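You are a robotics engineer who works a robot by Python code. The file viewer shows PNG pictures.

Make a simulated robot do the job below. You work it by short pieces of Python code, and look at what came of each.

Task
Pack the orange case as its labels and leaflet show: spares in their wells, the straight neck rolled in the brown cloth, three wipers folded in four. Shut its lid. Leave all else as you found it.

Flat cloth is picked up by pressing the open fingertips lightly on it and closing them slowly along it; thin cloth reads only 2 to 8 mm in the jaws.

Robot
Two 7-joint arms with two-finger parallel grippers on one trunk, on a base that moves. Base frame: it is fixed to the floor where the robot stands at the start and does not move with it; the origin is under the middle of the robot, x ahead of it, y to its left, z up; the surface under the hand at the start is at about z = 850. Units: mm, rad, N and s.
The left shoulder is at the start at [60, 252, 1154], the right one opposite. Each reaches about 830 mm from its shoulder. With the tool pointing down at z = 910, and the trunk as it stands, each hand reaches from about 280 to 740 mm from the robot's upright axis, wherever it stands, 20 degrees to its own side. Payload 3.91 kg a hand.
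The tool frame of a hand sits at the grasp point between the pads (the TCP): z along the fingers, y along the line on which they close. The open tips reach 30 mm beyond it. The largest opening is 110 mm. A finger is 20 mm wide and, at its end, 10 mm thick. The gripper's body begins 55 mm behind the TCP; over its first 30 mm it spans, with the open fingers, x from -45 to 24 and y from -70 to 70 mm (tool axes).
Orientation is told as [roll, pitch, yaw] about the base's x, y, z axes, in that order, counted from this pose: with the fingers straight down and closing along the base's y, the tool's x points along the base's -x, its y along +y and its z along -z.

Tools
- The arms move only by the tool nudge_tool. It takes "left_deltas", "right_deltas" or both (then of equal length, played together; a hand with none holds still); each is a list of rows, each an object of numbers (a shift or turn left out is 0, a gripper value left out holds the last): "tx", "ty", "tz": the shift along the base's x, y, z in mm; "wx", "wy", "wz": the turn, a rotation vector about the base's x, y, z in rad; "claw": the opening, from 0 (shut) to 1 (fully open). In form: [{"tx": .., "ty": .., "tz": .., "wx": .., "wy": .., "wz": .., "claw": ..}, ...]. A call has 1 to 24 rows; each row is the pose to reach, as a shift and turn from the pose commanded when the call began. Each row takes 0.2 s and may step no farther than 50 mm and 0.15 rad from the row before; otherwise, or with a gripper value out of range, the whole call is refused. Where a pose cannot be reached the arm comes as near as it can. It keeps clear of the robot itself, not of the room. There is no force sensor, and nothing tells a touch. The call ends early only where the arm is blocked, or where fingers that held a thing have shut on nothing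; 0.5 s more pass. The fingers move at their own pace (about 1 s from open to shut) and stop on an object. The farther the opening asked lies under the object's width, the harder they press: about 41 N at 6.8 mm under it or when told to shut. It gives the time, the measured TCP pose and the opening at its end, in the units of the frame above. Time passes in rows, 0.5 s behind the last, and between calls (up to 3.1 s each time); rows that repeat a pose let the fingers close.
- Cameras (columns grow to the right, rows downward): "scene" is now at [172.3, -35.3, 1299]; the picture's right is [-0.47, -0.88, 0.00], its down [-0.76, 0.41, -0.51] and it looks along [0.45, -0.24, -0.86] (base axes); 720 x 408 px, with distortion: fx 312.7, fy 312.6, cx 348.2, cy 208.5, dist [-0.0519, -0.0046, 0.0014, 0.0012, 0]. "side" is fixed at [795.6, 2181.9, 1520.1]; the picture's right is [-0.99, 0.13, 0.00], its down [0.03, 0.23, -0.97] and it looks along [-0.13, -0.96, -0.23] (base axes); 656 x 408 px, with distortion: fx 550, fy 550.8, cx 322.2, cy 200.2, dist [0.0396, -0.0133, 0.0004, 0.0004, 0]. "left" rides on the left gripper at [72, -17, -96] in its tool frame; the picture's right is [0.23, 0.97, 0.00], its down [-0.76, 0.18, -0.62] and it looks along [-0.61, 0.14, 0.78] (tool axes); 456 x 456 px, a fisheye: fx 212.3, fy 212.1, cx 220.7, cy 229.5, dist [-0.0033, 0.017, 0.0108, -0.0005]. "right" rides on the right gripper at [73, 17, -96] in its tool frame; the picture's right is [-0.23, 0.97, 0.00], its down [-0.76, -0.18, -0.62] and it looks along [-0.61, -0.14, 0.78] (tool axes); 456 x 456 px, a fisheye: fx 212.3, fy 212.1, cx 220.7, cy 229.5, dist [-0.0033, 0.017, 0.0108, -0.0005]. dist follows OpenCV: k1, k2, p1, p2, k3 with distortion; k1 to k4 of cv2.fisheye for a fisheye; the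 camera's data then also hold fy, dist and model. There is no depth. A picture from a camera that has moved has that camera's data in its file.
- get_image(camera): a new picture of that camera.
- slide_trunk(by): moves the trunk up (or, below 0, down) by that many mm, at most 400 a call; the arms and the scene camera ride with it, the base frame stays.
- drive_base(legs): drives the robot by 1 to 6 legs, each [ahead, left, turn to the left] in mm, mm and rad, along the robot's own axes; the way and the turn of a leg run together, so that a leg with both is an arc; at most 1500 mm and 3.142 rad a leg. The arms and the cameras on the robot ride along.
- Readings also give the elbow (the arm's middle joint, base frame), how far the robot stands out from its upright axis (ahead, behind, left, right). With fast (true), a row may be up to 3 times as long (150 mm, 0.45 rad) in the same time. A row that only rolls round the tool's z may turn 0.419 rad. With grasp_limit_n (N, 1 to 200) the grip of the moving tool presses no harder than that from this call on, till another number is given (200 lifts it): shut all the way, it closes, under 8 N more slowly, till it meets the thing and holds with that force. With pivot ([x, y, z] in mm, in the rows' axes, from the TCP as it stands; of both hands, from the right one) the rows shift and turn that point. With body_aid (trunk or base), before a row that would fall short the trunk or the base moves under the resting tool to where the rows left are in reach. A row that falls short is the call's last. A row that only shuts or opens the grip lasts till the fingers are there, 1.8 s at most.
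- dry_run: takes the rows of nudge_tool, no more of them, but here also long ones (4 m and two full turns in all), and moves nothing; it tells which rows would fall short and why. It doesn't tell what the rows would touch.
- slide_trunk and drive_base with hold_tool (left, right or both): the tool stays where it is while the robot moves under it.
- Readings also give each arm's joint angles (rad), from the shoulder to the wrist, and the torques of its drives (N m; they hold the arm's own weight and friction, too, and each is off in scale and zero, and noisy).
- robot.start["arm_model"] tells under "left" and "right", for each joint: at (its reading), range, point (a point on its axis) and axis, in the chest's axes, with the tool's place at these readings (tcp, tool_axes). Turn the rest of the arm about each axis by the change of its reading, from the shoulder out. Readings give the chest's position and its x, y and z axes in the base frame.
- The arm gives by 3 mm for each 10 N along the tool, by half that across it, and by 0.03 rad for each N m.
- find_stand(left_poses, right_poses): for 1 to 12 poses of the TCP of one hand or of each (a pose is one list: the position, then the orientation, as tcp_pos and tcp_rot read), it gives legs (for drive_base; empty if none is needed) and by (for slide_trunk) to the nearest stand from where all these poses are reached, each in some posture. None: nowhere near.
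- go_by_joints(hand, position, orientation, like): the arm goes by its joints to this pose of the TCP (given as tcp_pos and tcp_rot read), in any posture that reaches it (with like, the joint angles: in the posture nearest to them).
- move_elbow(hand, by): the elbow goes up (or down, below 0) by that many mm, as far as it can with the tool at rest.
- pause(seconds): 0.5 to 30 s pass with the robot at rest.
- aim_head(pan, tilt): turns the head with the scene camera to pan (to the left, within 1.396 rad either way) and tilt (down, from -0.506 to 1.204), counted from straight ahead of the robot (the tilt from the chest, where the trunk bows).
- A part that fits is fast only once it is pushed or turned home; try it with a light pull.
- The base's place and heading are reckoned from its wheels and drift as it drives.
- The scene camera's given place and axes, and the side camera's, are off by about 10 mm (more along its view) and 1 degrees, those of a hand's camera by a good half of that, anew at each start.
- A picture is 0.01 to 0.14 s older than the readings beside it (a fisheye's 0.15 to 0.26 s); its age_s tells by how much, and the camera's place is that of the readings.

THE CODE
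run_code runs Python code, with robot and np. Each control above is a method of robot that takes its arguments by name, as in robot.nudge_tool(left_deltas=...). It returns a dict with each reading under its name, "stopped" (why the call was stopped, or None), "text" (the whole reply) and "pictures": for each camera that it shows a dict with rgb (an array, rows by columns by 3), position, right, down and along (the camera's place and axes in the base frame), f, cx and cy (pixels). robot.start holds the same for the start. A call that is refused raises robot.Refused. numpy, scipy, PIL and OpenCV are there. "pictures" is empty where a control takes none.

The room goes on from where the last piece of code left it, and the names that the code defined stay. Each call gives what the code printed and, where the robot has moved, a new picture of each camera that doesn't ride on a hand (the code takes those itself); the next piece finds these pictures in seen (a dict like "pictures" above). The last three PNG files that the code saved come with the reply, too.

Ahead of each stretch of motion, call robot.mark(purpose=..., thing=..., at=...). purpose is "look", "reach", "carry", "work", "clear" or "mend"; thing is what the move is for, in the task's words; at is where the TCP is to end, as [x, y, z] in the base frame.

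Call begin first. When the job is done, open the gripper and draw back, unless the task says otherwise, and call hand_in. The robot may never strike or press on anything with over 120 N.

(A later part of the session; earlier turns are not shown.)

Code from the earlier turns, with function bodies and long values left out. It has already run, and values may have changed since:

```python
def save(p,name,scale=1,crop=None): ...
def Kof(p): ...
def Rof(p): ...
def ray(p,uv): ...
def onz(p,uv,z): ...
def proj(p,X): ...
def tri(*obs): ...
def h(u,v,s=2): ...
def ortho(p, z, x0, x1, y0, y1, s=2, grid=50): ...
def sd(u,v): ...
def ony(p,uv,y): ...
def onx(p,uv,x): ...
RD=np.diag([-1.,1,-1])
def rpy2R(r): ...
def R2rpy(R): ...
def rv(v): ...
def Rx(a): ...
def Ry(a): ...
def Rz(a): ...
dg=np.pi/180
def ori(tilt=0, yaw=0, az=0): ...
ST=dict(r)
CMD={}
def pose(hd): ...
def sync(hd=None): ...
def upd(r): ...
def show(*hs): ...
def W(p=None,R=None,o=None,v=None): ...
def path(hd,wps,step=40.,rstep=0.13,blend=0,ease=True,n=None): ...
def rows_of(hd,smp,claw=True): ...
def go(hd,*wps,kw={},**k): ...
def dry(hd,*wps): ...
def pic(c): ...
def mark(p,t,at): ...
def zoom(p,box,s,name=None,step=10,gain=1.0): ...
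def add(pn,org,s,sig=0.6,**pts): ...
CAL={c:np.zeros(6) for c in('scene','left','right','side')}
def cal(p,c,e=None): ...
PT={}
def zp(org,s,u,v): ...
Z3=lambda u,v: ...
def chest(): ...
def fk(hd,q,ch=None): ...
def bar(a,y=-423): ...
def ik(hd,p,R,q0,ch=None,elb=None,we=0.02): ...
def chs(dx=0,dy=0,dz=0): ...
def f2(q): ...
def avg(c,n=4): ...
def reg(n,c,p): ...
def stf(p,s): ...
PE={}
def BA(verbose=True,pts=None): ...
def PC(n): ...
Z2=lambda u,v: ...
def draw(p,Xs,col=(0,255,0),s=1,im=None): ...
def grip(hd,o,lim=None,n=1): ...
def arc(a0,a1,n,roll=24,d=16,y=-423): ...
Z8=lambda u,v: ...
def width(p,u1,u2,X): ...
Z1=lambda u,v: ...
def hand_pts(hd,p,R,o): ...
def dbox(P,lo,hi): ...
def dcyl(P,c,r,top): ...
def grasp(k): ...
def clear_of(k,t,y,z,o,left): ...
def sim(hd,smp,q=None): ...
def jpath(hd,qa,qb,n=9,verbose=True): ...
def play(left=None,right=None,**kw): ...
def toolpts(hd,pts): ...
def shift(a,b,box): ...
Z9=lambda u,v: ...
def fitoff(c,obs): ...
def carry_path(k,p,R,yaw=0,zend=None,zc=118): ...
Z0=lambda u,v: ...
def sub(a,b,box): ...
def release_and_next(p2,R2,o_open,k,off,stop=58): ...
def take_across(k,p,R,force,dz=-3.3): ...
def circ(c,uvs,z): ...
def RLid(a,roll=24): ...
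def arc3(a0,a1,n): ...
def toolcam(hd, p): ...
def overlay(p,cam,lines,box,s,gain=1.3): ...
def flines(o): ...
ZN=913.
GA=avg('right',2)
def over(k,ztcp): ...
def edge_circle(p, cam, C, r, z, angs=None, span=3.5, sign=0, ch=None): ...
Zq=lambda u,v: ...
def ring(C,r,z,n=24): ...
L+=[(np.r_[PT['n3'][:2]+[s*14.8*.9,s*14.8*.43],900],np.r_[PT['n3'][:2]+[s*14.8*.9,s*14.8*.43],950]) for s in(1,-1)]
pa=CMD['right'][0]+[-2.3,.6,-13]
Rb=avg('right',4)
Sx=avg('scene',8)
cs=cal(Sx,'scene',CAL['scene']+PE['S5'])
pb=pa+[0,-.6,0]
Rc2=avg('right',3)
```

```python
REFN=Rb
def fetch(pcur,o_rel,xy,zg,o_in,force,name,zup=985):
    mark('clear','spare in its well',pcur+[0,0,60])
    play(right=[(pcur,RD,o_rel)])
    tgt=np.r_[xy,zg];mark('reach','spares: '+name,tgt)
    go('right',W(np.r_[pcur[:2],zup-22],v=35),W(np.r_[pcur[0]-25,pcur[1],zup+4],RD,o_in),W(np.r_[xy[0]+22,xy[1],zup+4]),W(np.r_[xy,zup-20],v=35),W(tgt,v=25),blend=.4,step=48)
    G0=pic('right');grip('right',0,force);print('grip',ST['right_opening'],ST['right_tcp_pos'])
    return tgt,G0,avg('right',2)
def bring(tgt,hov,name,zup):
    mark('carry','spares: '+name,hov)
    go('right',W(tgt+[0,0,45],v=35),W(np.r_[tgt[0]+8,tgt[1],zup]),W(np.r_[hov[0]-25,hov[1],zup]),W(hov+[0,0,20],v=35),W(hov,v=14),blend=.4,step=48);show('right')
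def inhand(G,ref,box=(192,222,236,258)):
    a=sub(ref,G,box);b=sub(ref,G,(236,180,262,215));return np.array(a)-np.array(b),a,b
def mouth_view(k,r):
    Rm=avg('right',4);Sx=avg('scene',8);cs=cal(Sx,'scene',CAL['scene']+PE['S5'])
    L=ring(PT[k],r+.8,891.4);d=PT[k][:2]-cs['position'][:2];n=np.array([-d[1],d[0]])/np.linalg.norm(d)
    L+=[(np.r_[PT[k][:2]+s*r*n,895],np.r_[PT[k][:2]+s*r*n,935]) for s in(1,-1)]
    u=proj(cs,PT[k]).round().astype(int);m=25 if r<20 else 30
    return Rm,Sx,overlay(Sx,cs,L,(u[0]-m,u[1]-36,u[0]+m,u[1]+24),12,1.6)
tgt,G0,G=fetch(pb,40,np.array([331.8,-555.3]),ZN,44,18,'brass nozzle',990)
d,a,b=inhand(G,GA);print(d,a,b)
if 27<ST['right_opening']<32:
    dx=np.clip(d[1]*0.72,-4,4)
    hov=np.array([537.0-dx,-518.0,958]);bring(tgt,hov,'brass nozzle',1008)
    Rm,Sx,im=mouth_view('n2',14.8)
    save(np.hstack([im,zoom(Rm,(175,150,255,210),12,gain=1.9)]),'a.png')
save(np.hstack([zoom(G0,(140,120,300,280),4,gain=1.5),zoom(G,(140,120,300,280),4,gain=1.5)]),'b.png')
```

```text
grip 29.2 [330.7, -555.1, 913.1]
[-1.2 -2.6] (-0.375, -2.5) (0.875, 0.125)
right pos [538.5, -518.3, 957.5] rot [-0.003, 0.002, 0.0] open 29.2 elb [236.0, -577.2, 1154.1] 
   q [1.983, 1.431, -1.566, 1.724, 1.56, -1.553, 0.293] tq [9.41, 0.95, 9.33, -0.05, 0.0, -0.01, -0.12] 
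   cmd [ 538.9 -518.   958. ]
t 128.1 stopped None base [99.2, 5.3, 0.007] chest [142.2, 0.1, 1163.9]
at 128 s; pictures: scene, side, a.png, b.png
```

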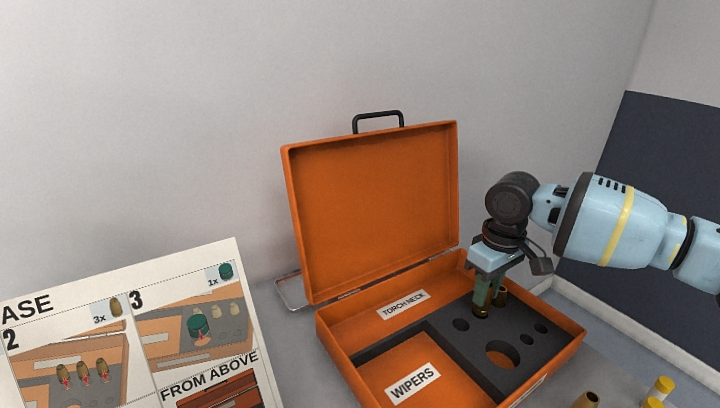

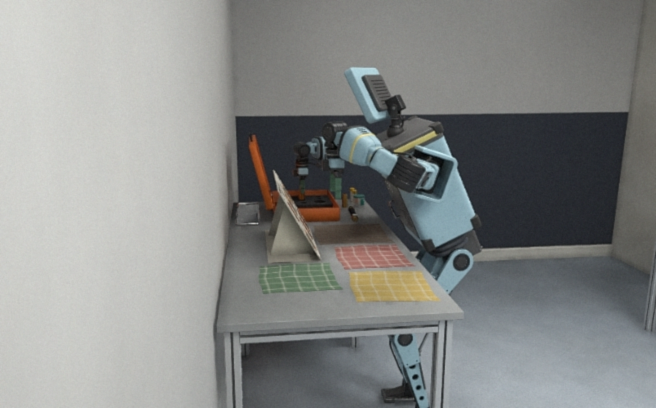

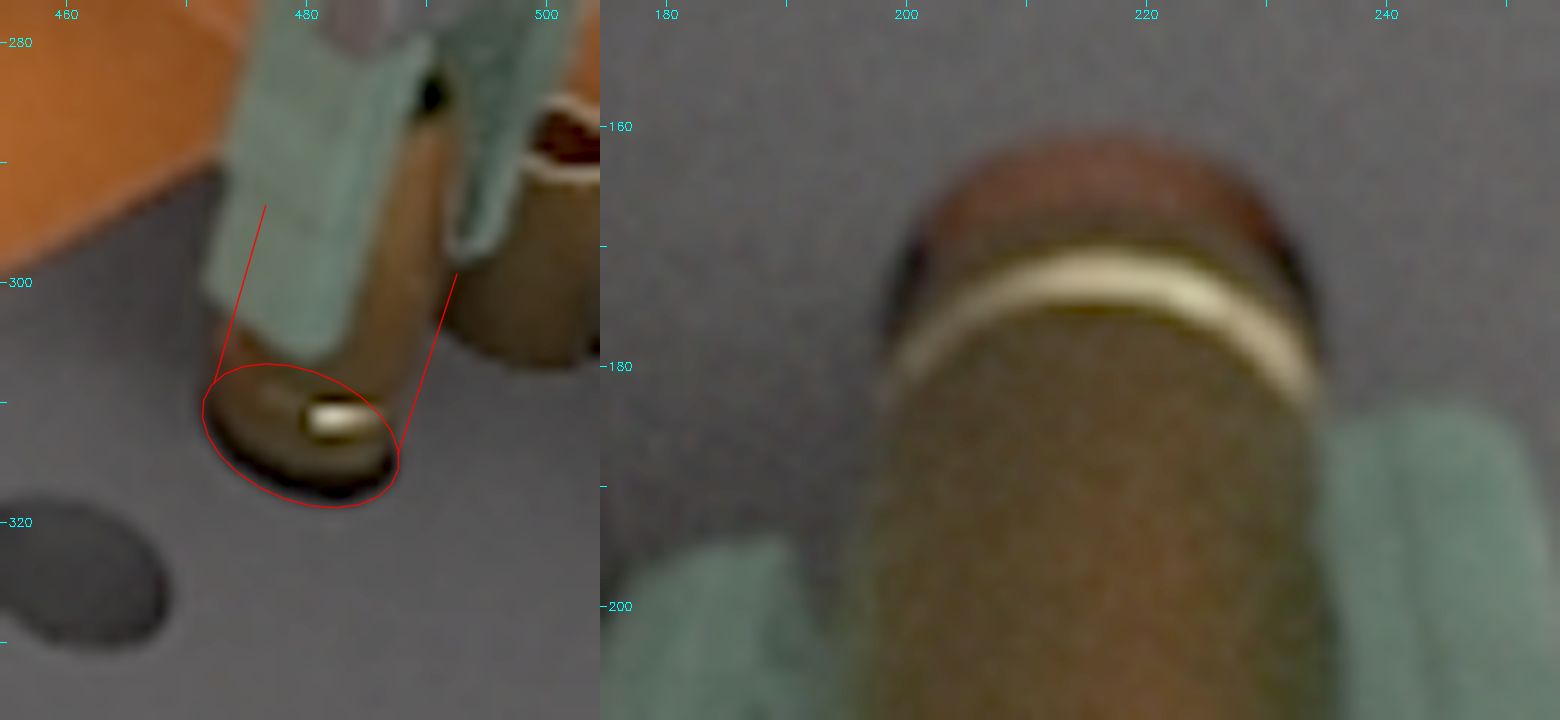

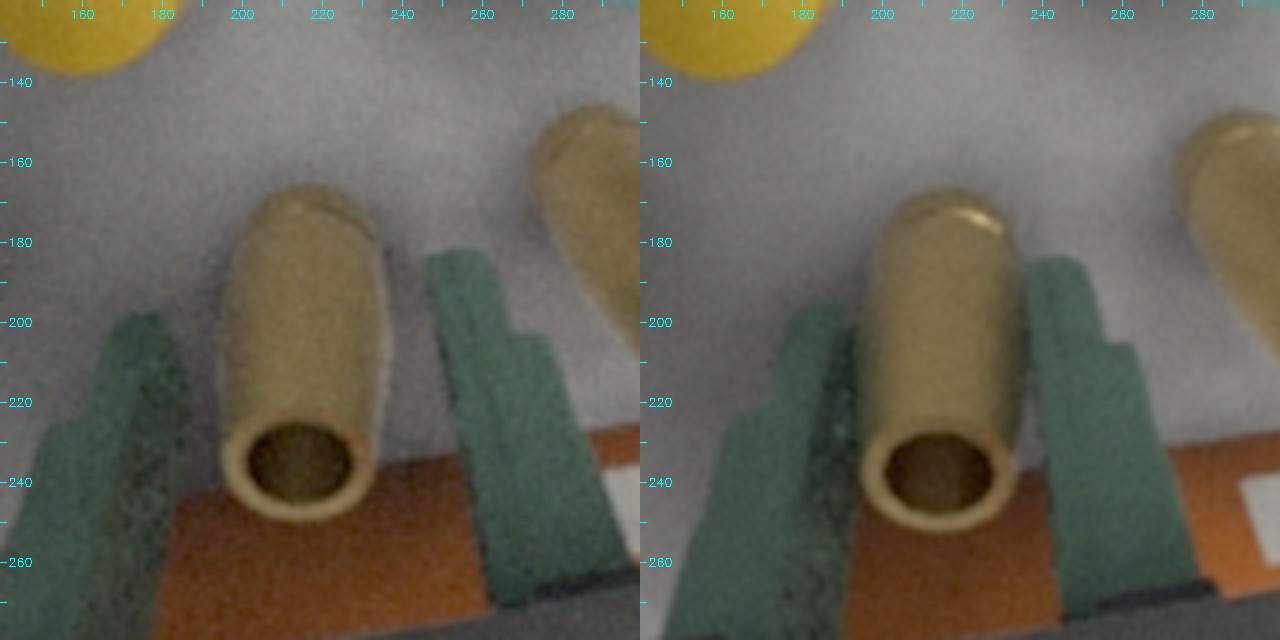

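```python
pa=hov+[-1.4,0,-6];pb=pa.copy();pb[2]=924.5
go('right',W(pa,RD,v=7),W(pb,v=10),ease=False);show('right')
Rc3=avg('right',2);d,a,b=inhand(Rc3,Rm);print('slip',d)
if np.abs(d).max()<2:
    tgt,G0,G=fetch(pb,40,np.array([326.5,-493.8]),ZN,44,18,'brass nozzle',990)
    d,a,b=inhand(G,GA);print(d,a,b)
    if 27<ST['right_opening']<32:
        dx=np.clip(d[1]*0.72,-4,4)
        hov=np.array([536.3-dx,-463.0,958]);bring(tgt,hov,'brass nozzle',1008)
        Rm,Sx,im=mouth_view('n1',14.8)
        save(np.hstack([im,zoom(Rm,(175,150,255,210),12,gain=1.9)]),'a.png')
save(np.hstack([zoom(Rc3,(100,120,300,280),3,gain=1.5),zoom(G,(140,120,300,280),3,gain=1.5)]),'b.png')
```

```text
right pos [536.9, -517.7, 924.0] rot [-0.005, 0.002, -0.002] open 29.2 elb [236.0, -576.9, 1148.1] 
   q [1.915, 1.429, -1.59, 1.723, 1.538, -1.466, 0.297] tq [9.43, 1.34, 9.22, 0.31, -0.06, -0.09, -0.07] 
   cmd [ 537.5 -518.   924.5]
t 129.3 stopped None base [99.2, 5.3, 0.007] chest [142.2, 0.1, 1163.8]
slip [ 0.1 -0.1]
grip 28.9 [325.6, -493.1, 912.3]
[-1.5 -2.5] (-1.125, -2.625) (0.375, -0.125)
right pos [538.0, -462.9, 957.9] rot [-0.005, 0.001, 0.005] open 28.9 elb [251.1, -574.1, 1153.9] 
   q [2.014, 1.388, -1.595, 1.855, 1.562, -1.555, 0.463] tq [9.05, -0.09, 9.37, -0.01, -0.06, 0.0, -0.09] 
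   cmd [ 538.1 -463.   958. ]
t 136.4 stopped None base [99.2, 5.3, 0.007] chest [142.5, 0.3, 1162.5]
at 136 s; pictures: scene, side, a.png, b.png
```

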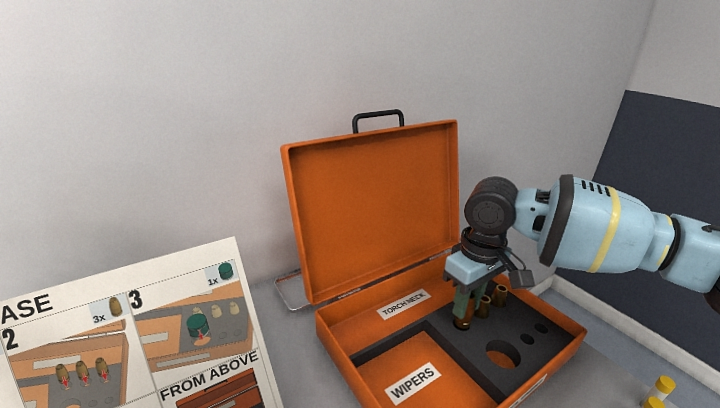

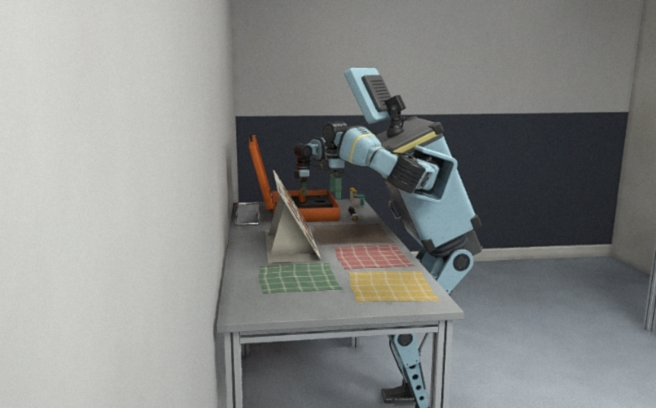

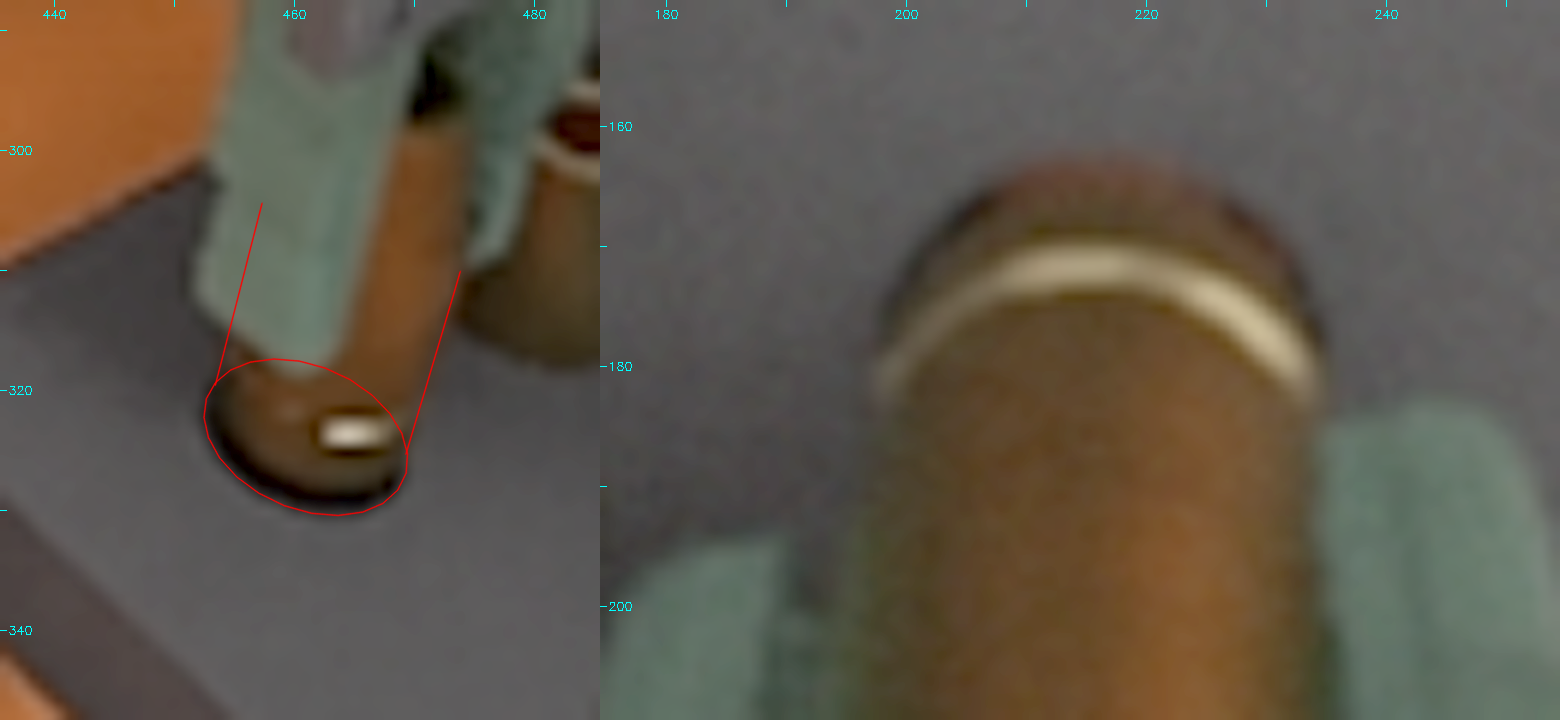

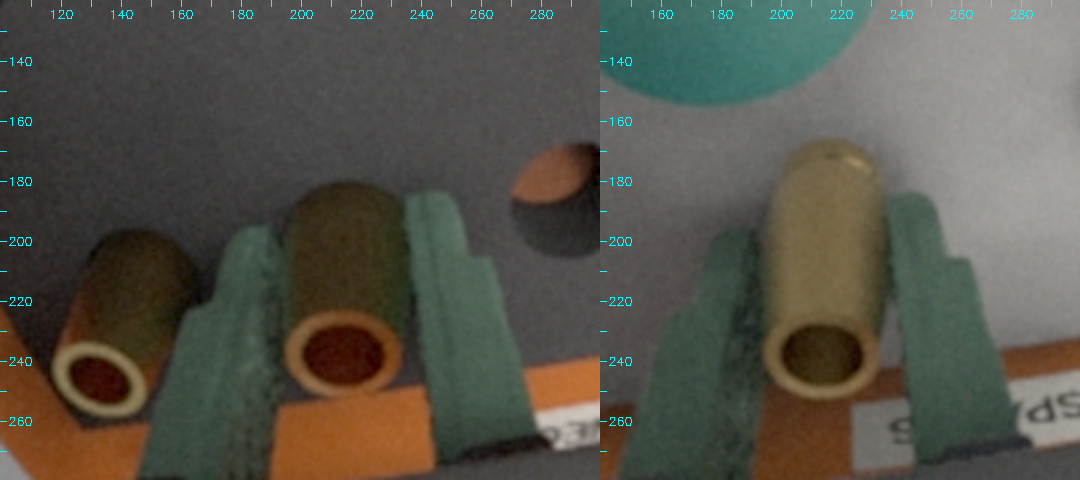

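```python
pb=hov+[0,.2,0];pb[2]=924.0
go('right',W(pb,RD,v=10));show('right')
Rc3=avg('right',2);d,a,b=inhand(Rc3,Rm);print('slip',d)
RJ=Rz(-25*dg)@RD;tj=np.array([253.5,-494.5,911.])
if np.abs(d).max()<2:
    mark('clear','spare in its well',pb+[0,0,60]);play(right=[(pb,RD,40)])
    mark('reach','spares: green tin',tj)
    go('right',W(np.r_[pb[:2],968],v=35),W(np.r_[pb[0]-25,pb[1],992],RD,50),W(np.r_[tj[0]+40,tj[1],990],RJ,72),W(tj+[0,0,56],v=30),blend=.4,step=48);show('right')
    Ra=avg('right',3);c=cal(Ra,'right')
    print(edge_circle(Ra,c,tj,28,907.5,span=6,ch=[1,0,0]))
    save(overlay(Ra,c,ring(tj,28,907.5),(60,60,340,300),4),'a.png')
```

```text
right pos [537.8, -462.4, 924.0] rot [-0.005, 0.001, 0.005] open 28.9 elb [252.1, -573.0, 1146.9] 
   q [1.944, 1.381, -1.62, 1.85, 1.524, -1.471, 0.466] tq [9.43, 1.0, 9.23, 0.19, -0.06, -0.03, -0.09] 
   cmd [ 538.1 -462.8  924. ]
t 137.9 stopped None base [99.1, 5.3, 0.007] chest [142.5, 0.3, 1162.5]
slip [-0.2 -0.6]
right pos [253.1, -494.3, 966.8] rot [-0.005, 0.002, -0.431] open 71.8 elb [-54.0, -506.8, 1131.8] 
   q [2.107, 2.361, -1.592, 2.503, 1.564, -1.658, 0.574] tq [-5.07, -1.27, 6.78, 0.29, -0.02, -0.15, -0.01] 
   cmd [ 253.5 -494.5  967. ]
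t 140.9 stopped None base [99.2, 5.3, 0.007] chest [142.7, 0.2, 1161.5]
(array([ 250.9, -495.1]), np.float64(28.18194017002165), np.float64(0.2703106770210937), 41)
at 141 s; pictures: scene, side, a.png
```

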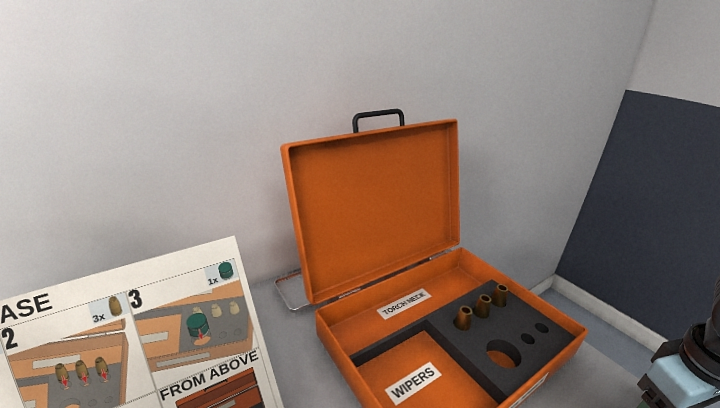

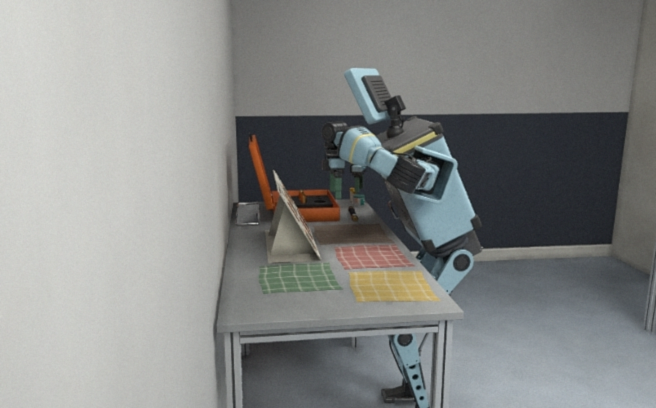

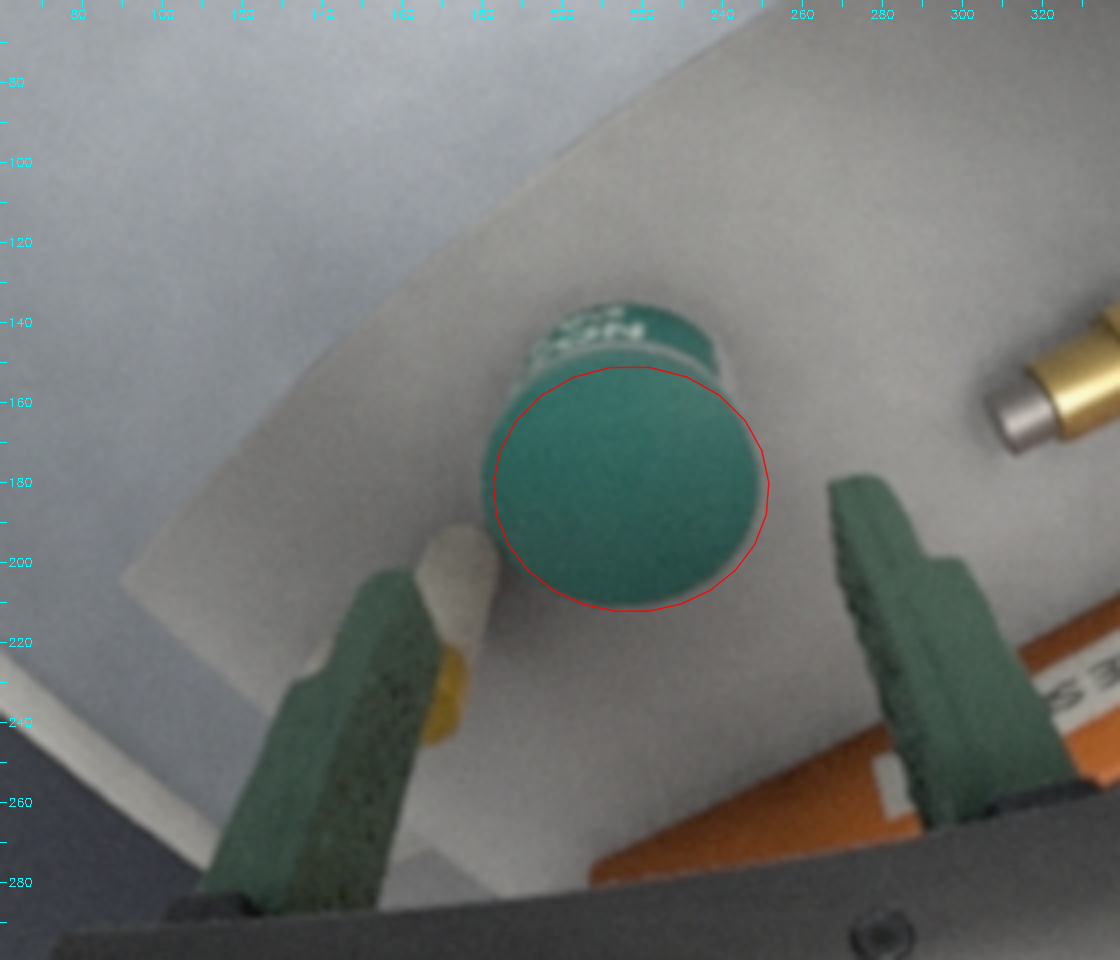

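```python
tj=np.array([252.2,-495.5,911.])
go('right',W(tj,RJ,v=24));grip('right',0,16);print(ST['right_opening'],ST['right_tcp_pos'])
GJ=avg('right',3);cg=cal(GJ,'right')
C,rr,e,n=edge_circle(GJ,cg,tj,27.7,907.5,angs=np.arange(-110,61,6),span=4,ch=[1,0,0]);print(C,rr,e,n)
P_,R_=pose('right');ih=R_.T@(np.r_[C,907.5]-P_);print('in hand',ih)
if 53<ST['right_opening']<58:
    dxy=np.clip((RD@ih)[:2],-3,3)*[1,0]
    hov=np.r_[np.array([456.5,-475.3])-dxy,958.]
    mark('carry','spares: green tin',hov)
    go('right',W(tj+[0,0,45],RJ,v=35),W(tj+[15,3,88],Rz(-20*dg)@RD),W(np.r_[hov[0]-25,hov[1],1003],RD),W(hov+[0,0,20],v=35),W(hov,v=14),blend=.4,step=48);show('right')
    Rm,Sx,im=mouth_view('big',27)
    save(np.hstack([im,zoom(Rm,(160,130,280,220),8,gain=1.7)]),'a.png')
```

```text
55.4 [251.8, -495.1, 910.6]
[ 251.9 -496.1] 28.454283823273133 0.17991983479056728 29
in hand [-0.5 -0.8  3.1]
right pos [454.9, -475.2, 957.8] rot [-0.004, 0.003, 0.004] open 55.0 elb [168.0, -585.9, 1156.0] 
   q [1.874, 1.639, -1.461, 2.107, 1.564, -1.55, 0.464] tq [6.26, 2.41, 9.02, 0.16, 0.04, -0.02, -0.07] 
   cmd [ 456.  -475.3  958. ]
t 145.7 stopped None base [99.2, 5.3, 0.007] chest [142.8, -0.2, 1162.1]
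at 146 s; pictures: scene, side, a.png
```

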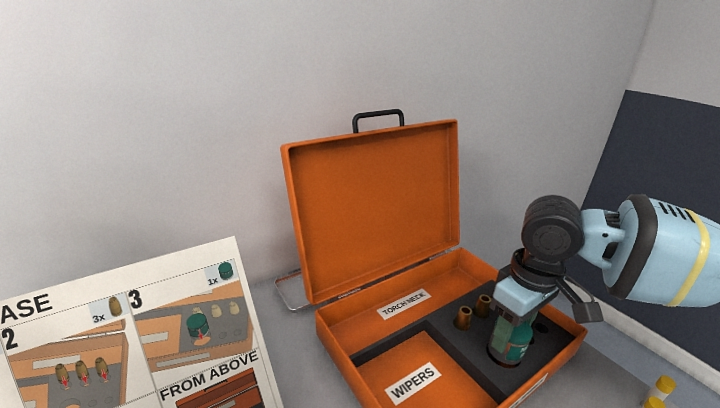

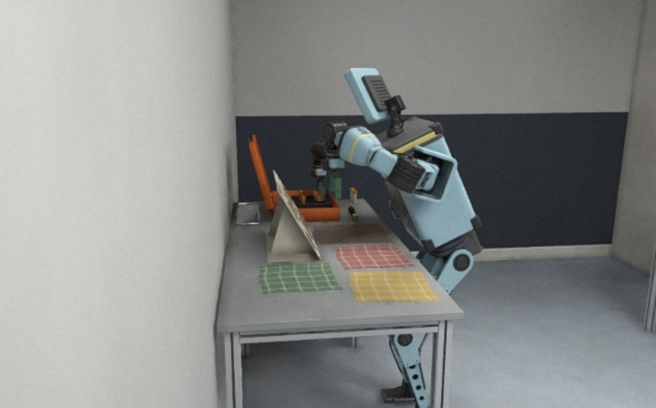

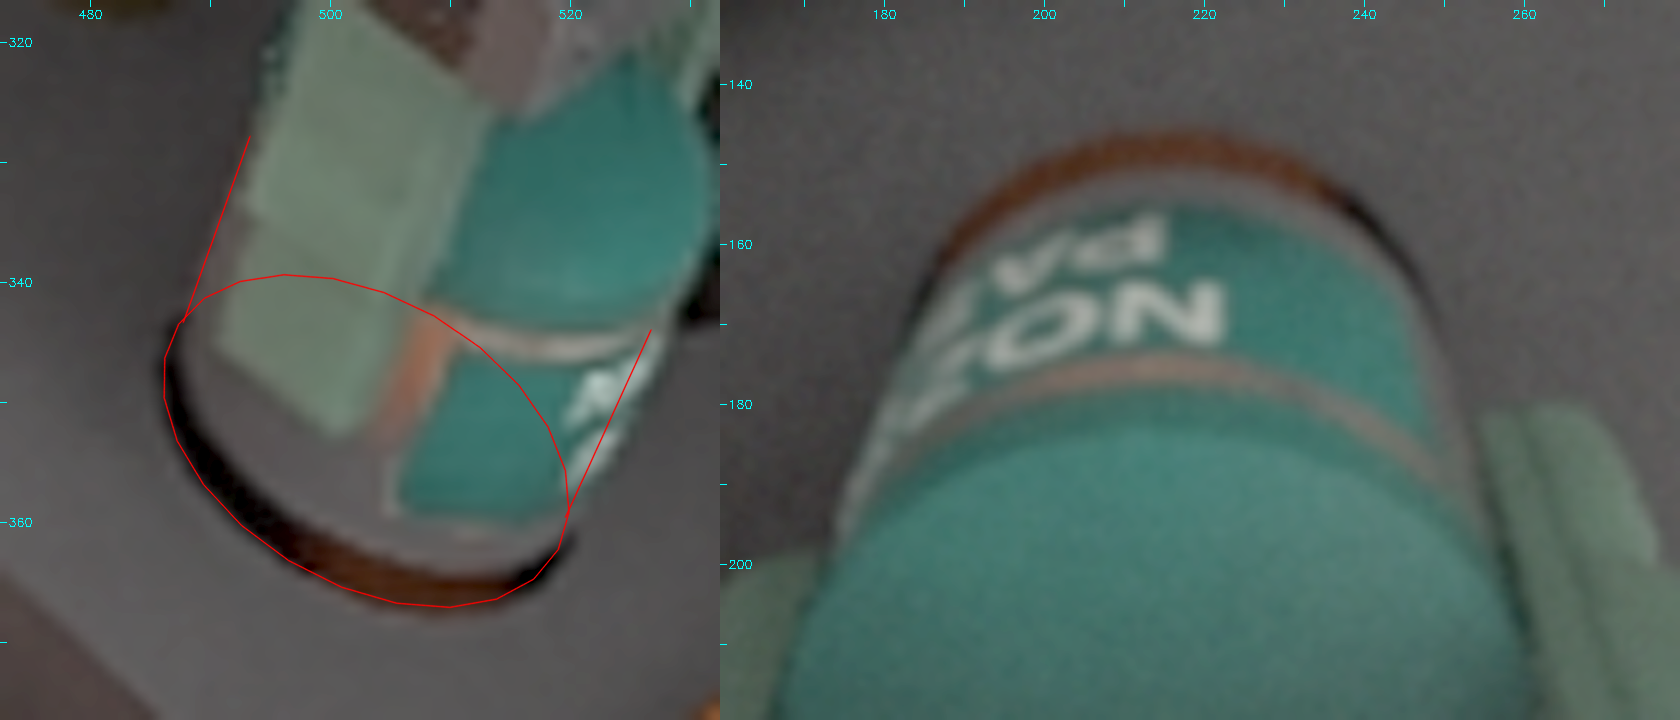

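```python
pa=hov+[.5,0,-9];pb=pa.copy();pb[2]=922.3
go('right',W(pa,RD,v=5),W(pb,v=10),ease=False);show('right')
Rc3=avg('right',2);d,a,b=inhand(Rc3,Rm,(170,172,260,200));print('slip',d,a)
save(np.hstack([zoom(Rm,(100,60,320,280),3,gain=1.5),zoom(Rc3,(100,60,320,280),3,gain=1.5)]),'b.png')
```

```text
right pos [456.2, -474.9, 922.3] rot [-0.005, 0.002, 0.002] open 55.0 elb [172.0, -586.0, 1153.1] 
   q [1.805, 1.627, -1.506, 2.096, 1.506, -1.449, 0.471] tq [5.77, 2.34, 8.42, 0.29, -0.14, -0.03, -0.06] 
   cmd [ 456.5 -475.3  922.3]
t 147.1 stopped None base [99.2, 5.3, 0.007] chest [142.8, -0.2, 1162.1]
slip [-0.1 -0.9] (0.125, 0.0)
at 147 s; pictures: scene, side, b.png
```

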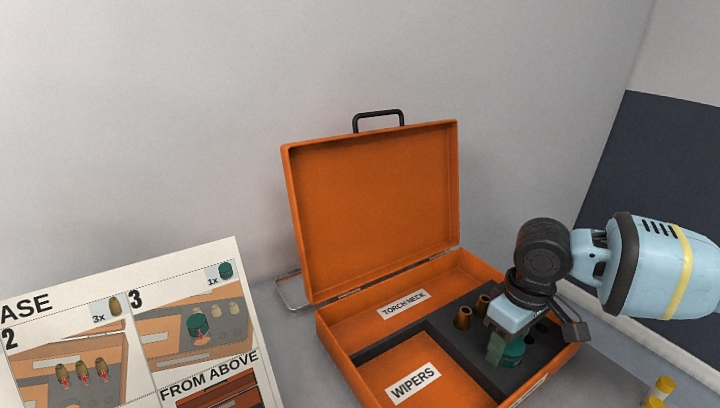

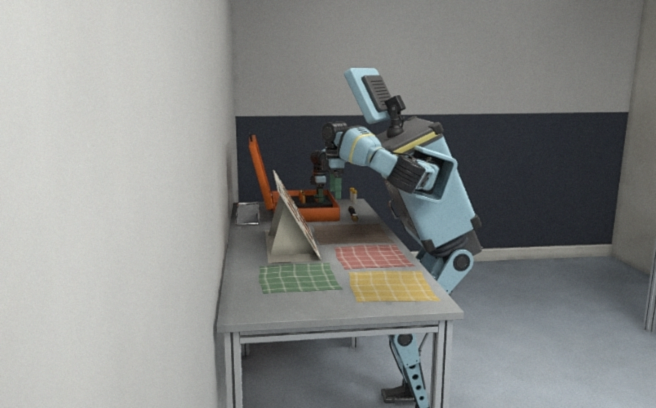

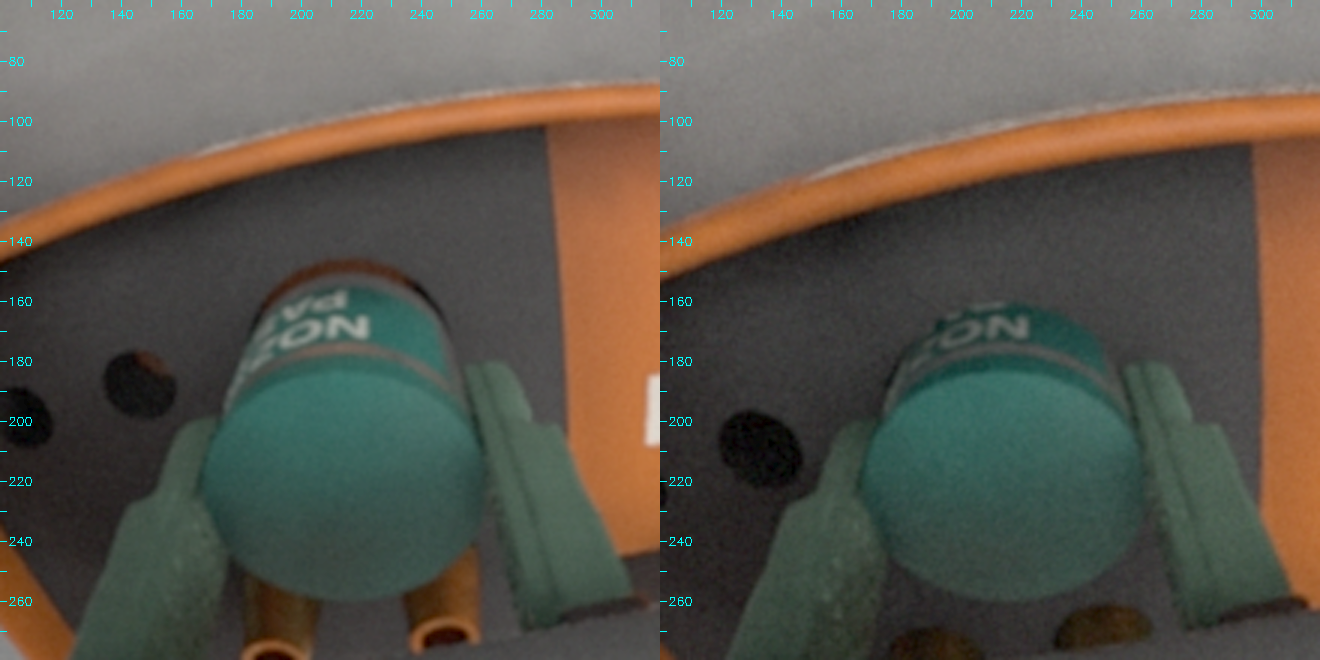

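```python
ZVg=930.
tgt,G0,G=fetch(pb,67,np.array([263.0,-563.0]),ZVg,38,10,'yellow-capped tube',992)
cg=cal(G,'right');C,rr,e,n=edge_circle(G,cg,tgt,11.5,920,angs=np.arange(-70,71,6),span=4,ch=[1,0,-1]);print(C,rr,e,n)
def yel_top(G,z,guess):
    cg=cal(G,'right');g=G['rgb'].astype(np.float32);y=(g[...,0]+g[...,1])/2-g[...,2]
    u=proj(cg,np.r_[guess[:2],z]);col=y[:,int(round(u[0]))-2:int(round(u[0]))+3].mean(1);v0=int(u[1]);th=col[v0-3:v0+3].mean()*.5
    v=v0
    while col[v+1]>th: v+=1
    ve=v+(col[v]-th)/(col[v]-col[v+1]);return onz(cg,(u[0],ve),z)[0]-11.3
xv=yel_top(G,920,tgt);ihx=xv-ST['right_tcp_pos'][0];print(xv,ihx)
if 21<ST['right_opening']<25:
    hov=np.array([451.0-np.clip(ihx,-4,4),-538.8,977]);bring(tgt,hov,'yellow-capped tube',1022)
    Rm,Sx,im=mouth_view('v1',10.8)
    save(np.hstack([im,zoom(Rm,(175,135,255,195),12,gain=1.9)]),'a.png')
save(np.hstack([zoom(G0,(140,120,300,280),4,gain=1.5),zoom(G,(140,120,300,280),4,gain=1.5)]),'b.png')
```

```text
grip 22.6 [261.9, -562.9, 929.9]
[ 261.9 -563.8] 10.92295779416722 0.29012267724175445 24
261.56689594360967 -0.3331040563903116
right pos [450.8, -539.0, 977.0] rot [0.0, 0.002, 0.003] open 22.6 elb [146.1, -586.0, 1164.0] 
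   q [1.782, 1.707, -1.326, 1.953, 1.607, -1.58, 0.246] tq [5.03, 3.9, 8.65, -0.17, -0.07, 0.04, -0.12] 
   cmd [ 451.3 -538.8  977. ]
t 153.7 stopped None base [99.2, 5.3, 0.007] chest [142.7, -0.0, 1161.9]
at 154 s; pictures: scene, side, a.png, b.png
```

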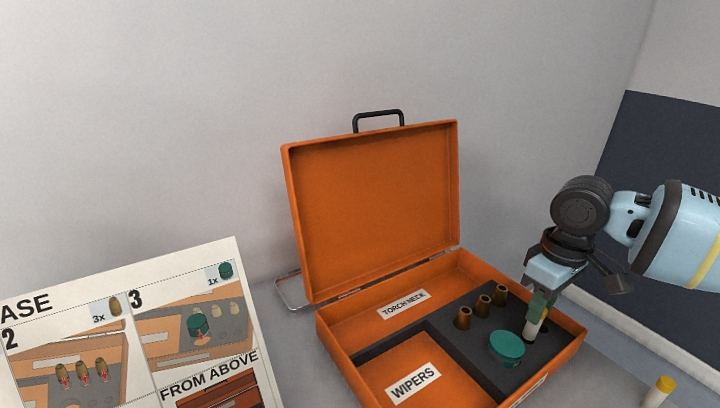

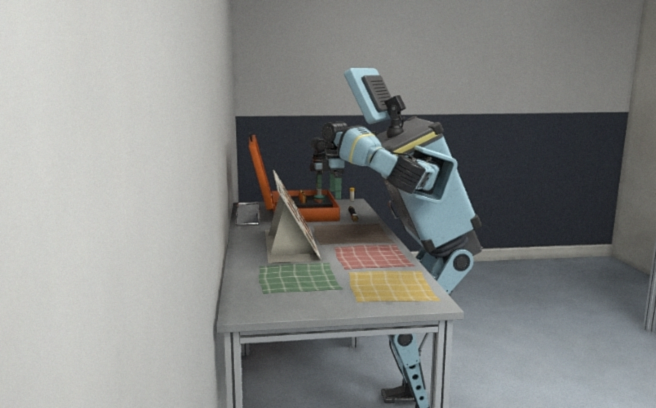

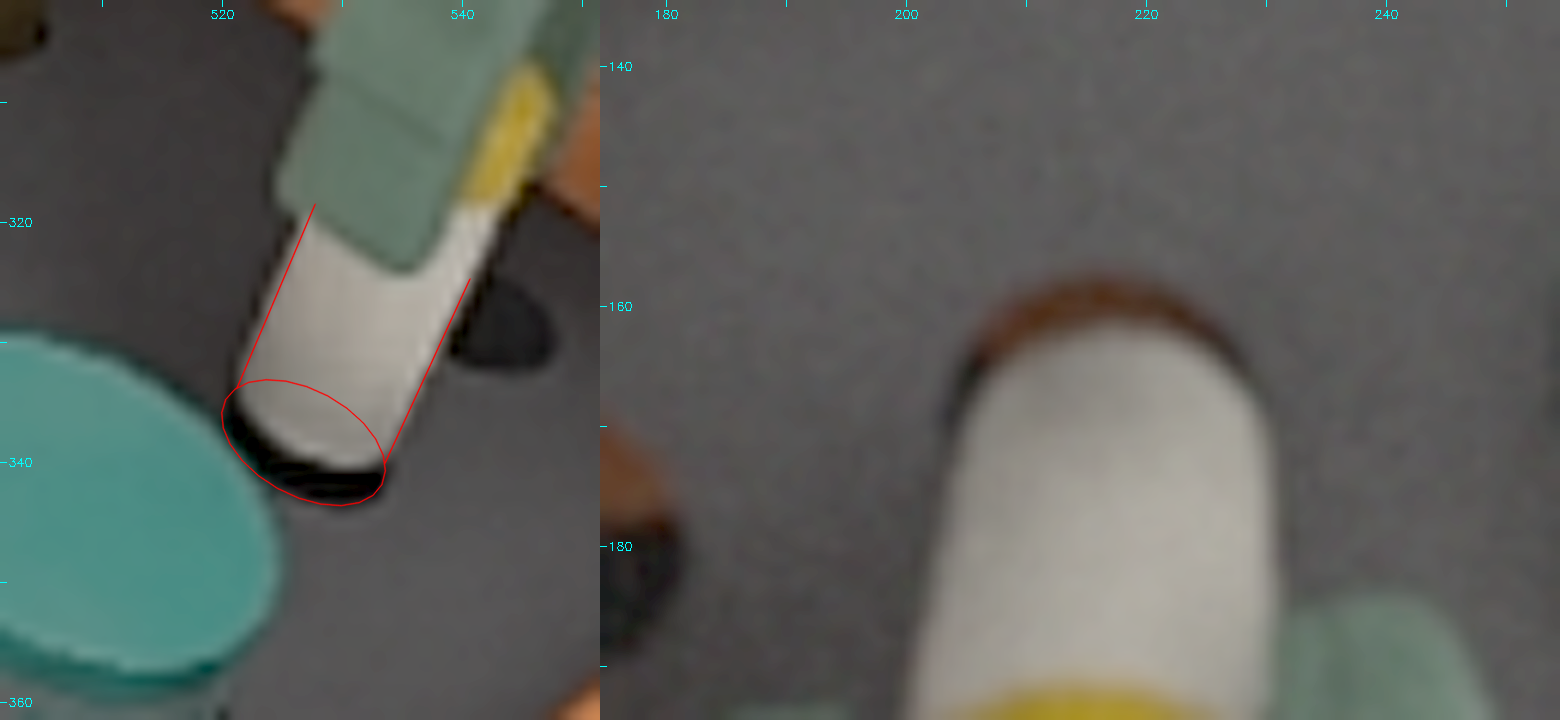

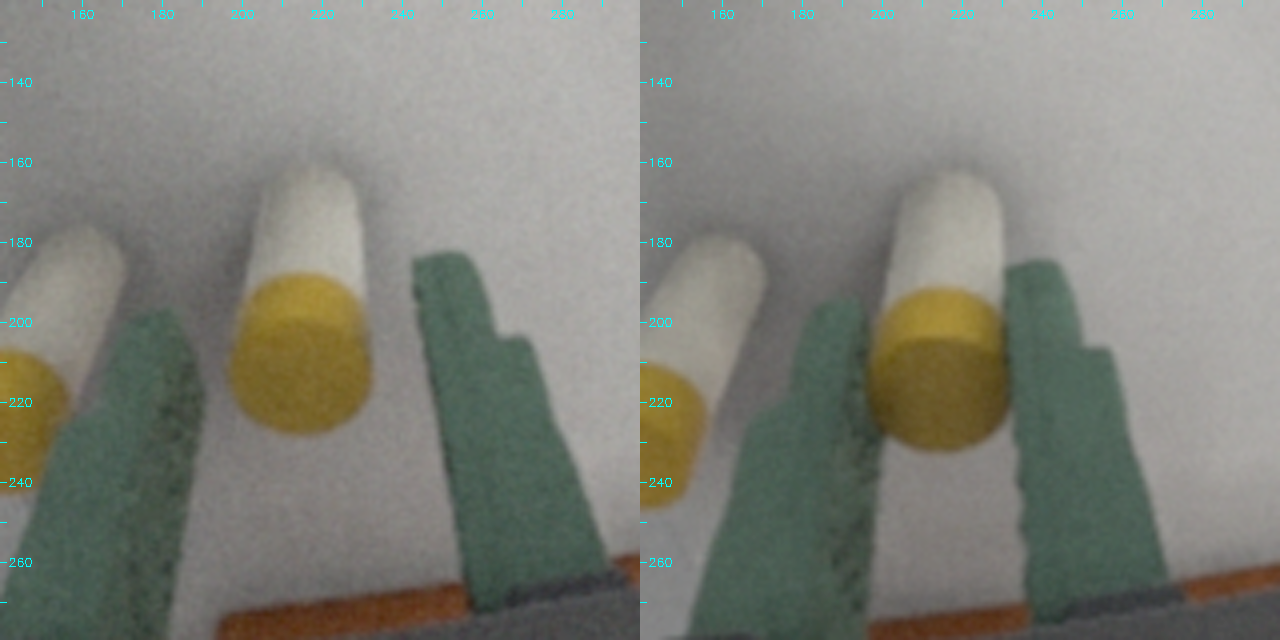

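```python
pa=hov+[-.5,-.9,-4];pb=pa.copy();pb[2]=941.5
go('right',W(pa,RD,v=4),W(pa+[0,0,-7],v=5),W(pb,v=10),ease=False);show('right')
Rc3=avg('right',2);d,a,b=inhand(Rc3,Rm,(196,186,232,236));print('slip',d,a)
if np.abs(a).max()<2:
    tgt,G0,G=fetch(pb,36,np.array([264.5,-617.6]),ZVg,38,10,'yellow-capped tube',1000)
    xv=yel_top(G,920,tgt);ihx=xv-ST['right_tcp_pos'][0];print(xv,ihx)
    if 21<ST['right_opening']<25:
        hov=np.array([450.3-np.clip(ihx,-4,4),-585.2,977]);bring(tgt,hov,'yellow-capped tube',1022)
        Rm,Sx,im=mouth_view('v2',10.8)
        save(np.hstack([im,zoom(Rm,(175,135,255,195),12,gain=1.9)]),'a.png')
save(np.hstack([zoom(Rc3,(140,120,300,280),4,gain=1.5),zoom(G,(140,120,300,280),4,gain=1.5)]),'b.png')
```

```text
right pos [450.2, -539.6, 941.3] rot [0.0, 0.002, 0.002] open 22.6 elb [146.7, -585.9, 1163.1] 
   q [1.719, 1.705, -1.381, 1.951, 1.571, -1.468, 0.246] tq [5.25, 4.43, 8.76, 0.52, -0.05, -0.07, -0.09] 
   cmd [ 450.8 -539.7  941.5]
t 155.1 stopped None base [99.2, 5.3, 0.007] chest [142.7, -0.0, 1161.9]
slip [0.2 0. ] (0.125, 0.375)
grip 22.6 [263.9, -617.3, 929.4]
264.6576132177639 0.7576132177639465
right pos [449.5, -584.8, 976.7] rot [-0.005, 0.002, 0.004] open 22.6 elb [141.1, -584.9, 1167.0] 
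   q [1.749, 1.723, -1.306, 1.82, 1.604, -1.571, 0.098] tq [4.32, 4.41, 8.9, 0.17, -0.09, -0.06, -0.09] 
   cmd [ 449.5 -585.2  977. ]
t 161.9 stopped None base [99.2, 5.3, 0.007] chest [142.7, 0.0, 1162.1]
at 162 s; pictures: scene, side, a.png, b.png
```

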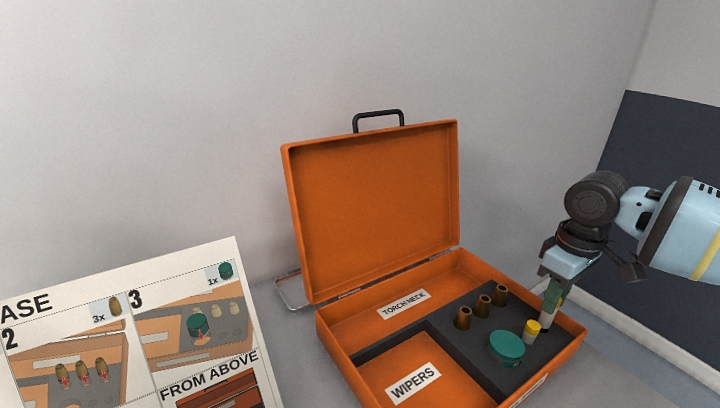

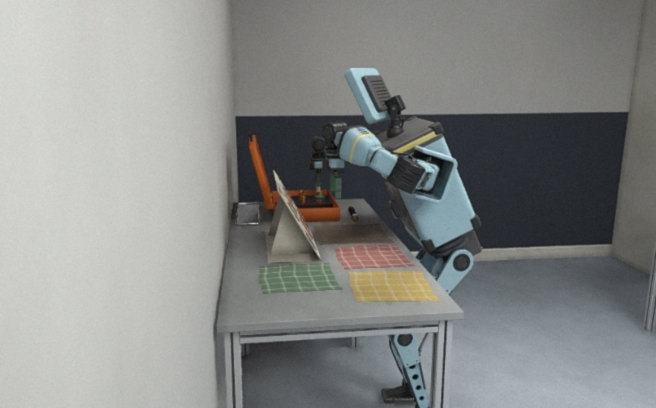

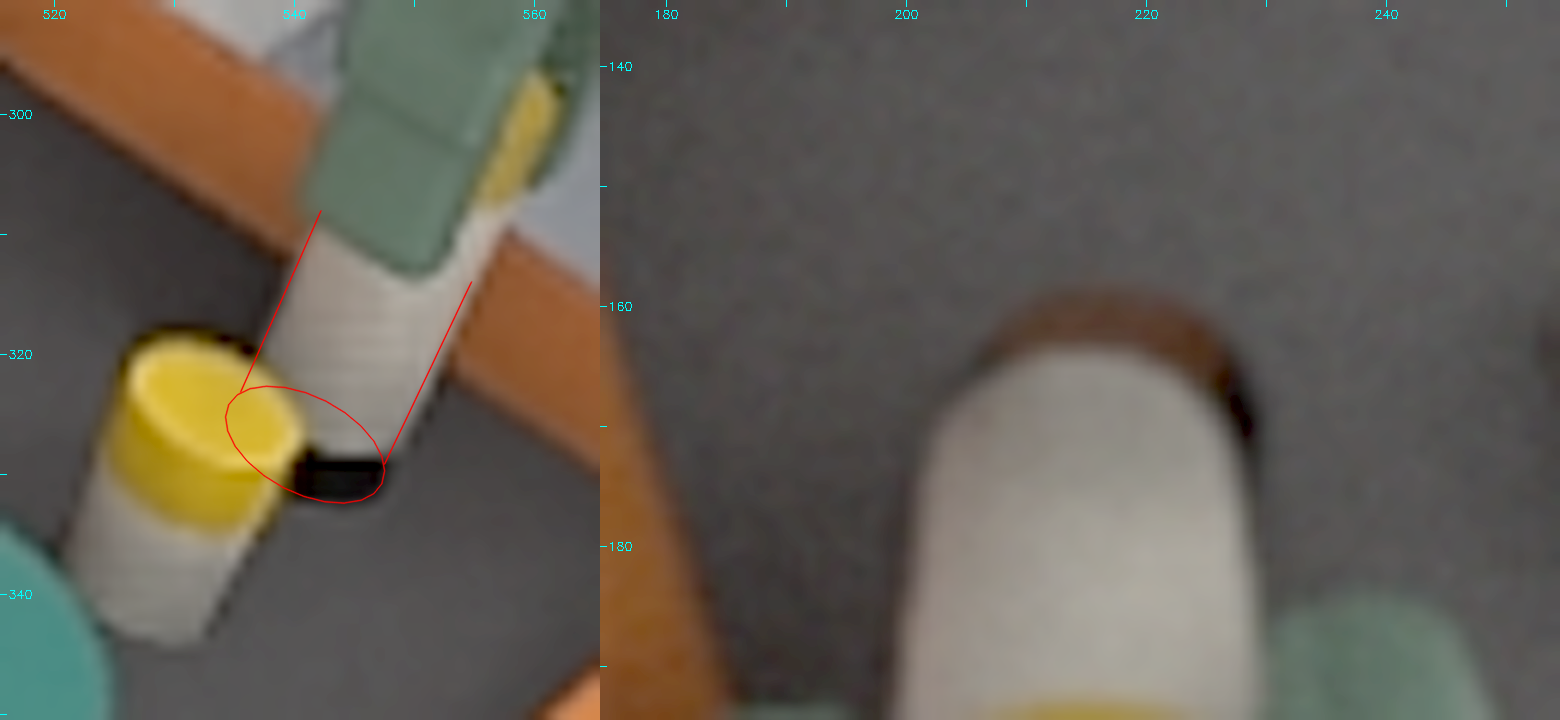

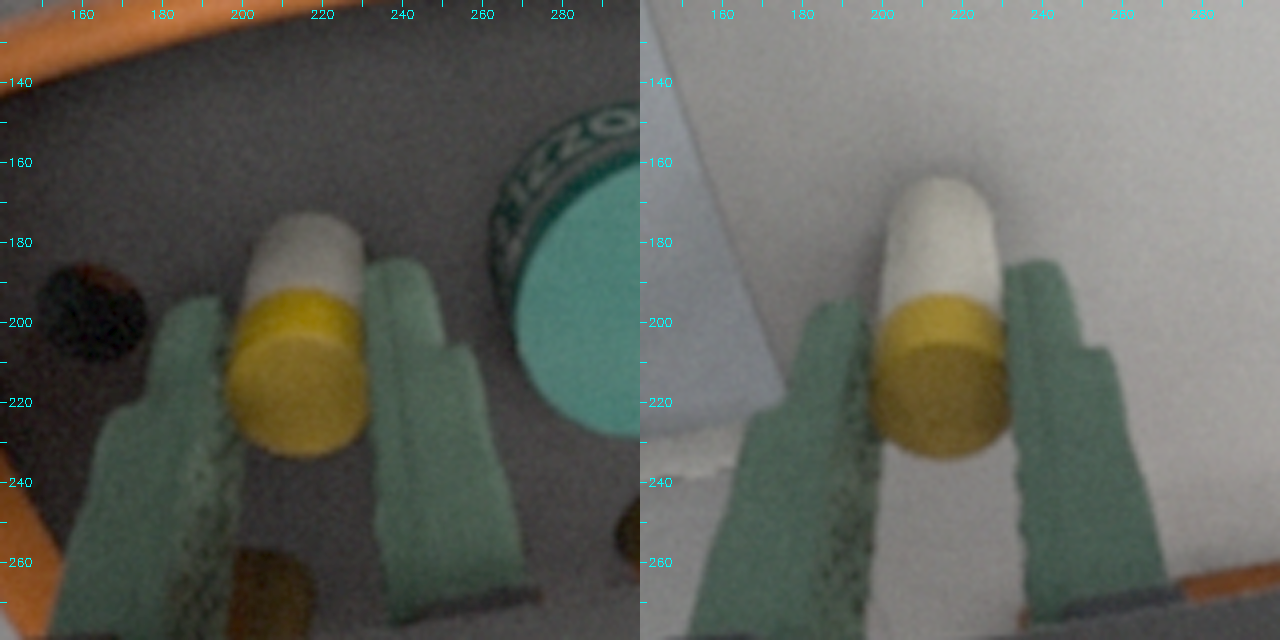

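```python
pa=hov+[-.4,1.8,-3];pb=pa.copy();pb[2]=941.5
go('right',W(pa,RD,v=4),W(pa+[0,0,-8],v=5),W(pb,v=10),ease=False);show('right')
Rc3=avg('right',2);d,a,b=inhand(Rc3,Rm,(196,186,232,236));print('slip',d,a)
save(zoom(Rc3,(140,100,340,280),4,gain=1.5),'b.png')
```

```text
right pos [448.5, -583.2, 941.2] rot [-0.007, 0.003, 0.003] open 22.6 elb [142.0, -585.0, 1166.0] 
   q [1.691, 1.723, -1.361, 1.827, 1.583, -1.459, 0.106] tq [5.25, 4.67, 9.43, -0.25, 0.06, -0.18, -0.12] 
   cmd [ 449.1 -583.4  941.5]
t 163.4 stopped None base [99.2, 5.3, 0.007] chest [142.7, 0.0, 1162.1]
slip [0.6 0.8] (0.375, 0.875)
at 163 s; pictures: scene, side, b.png
```

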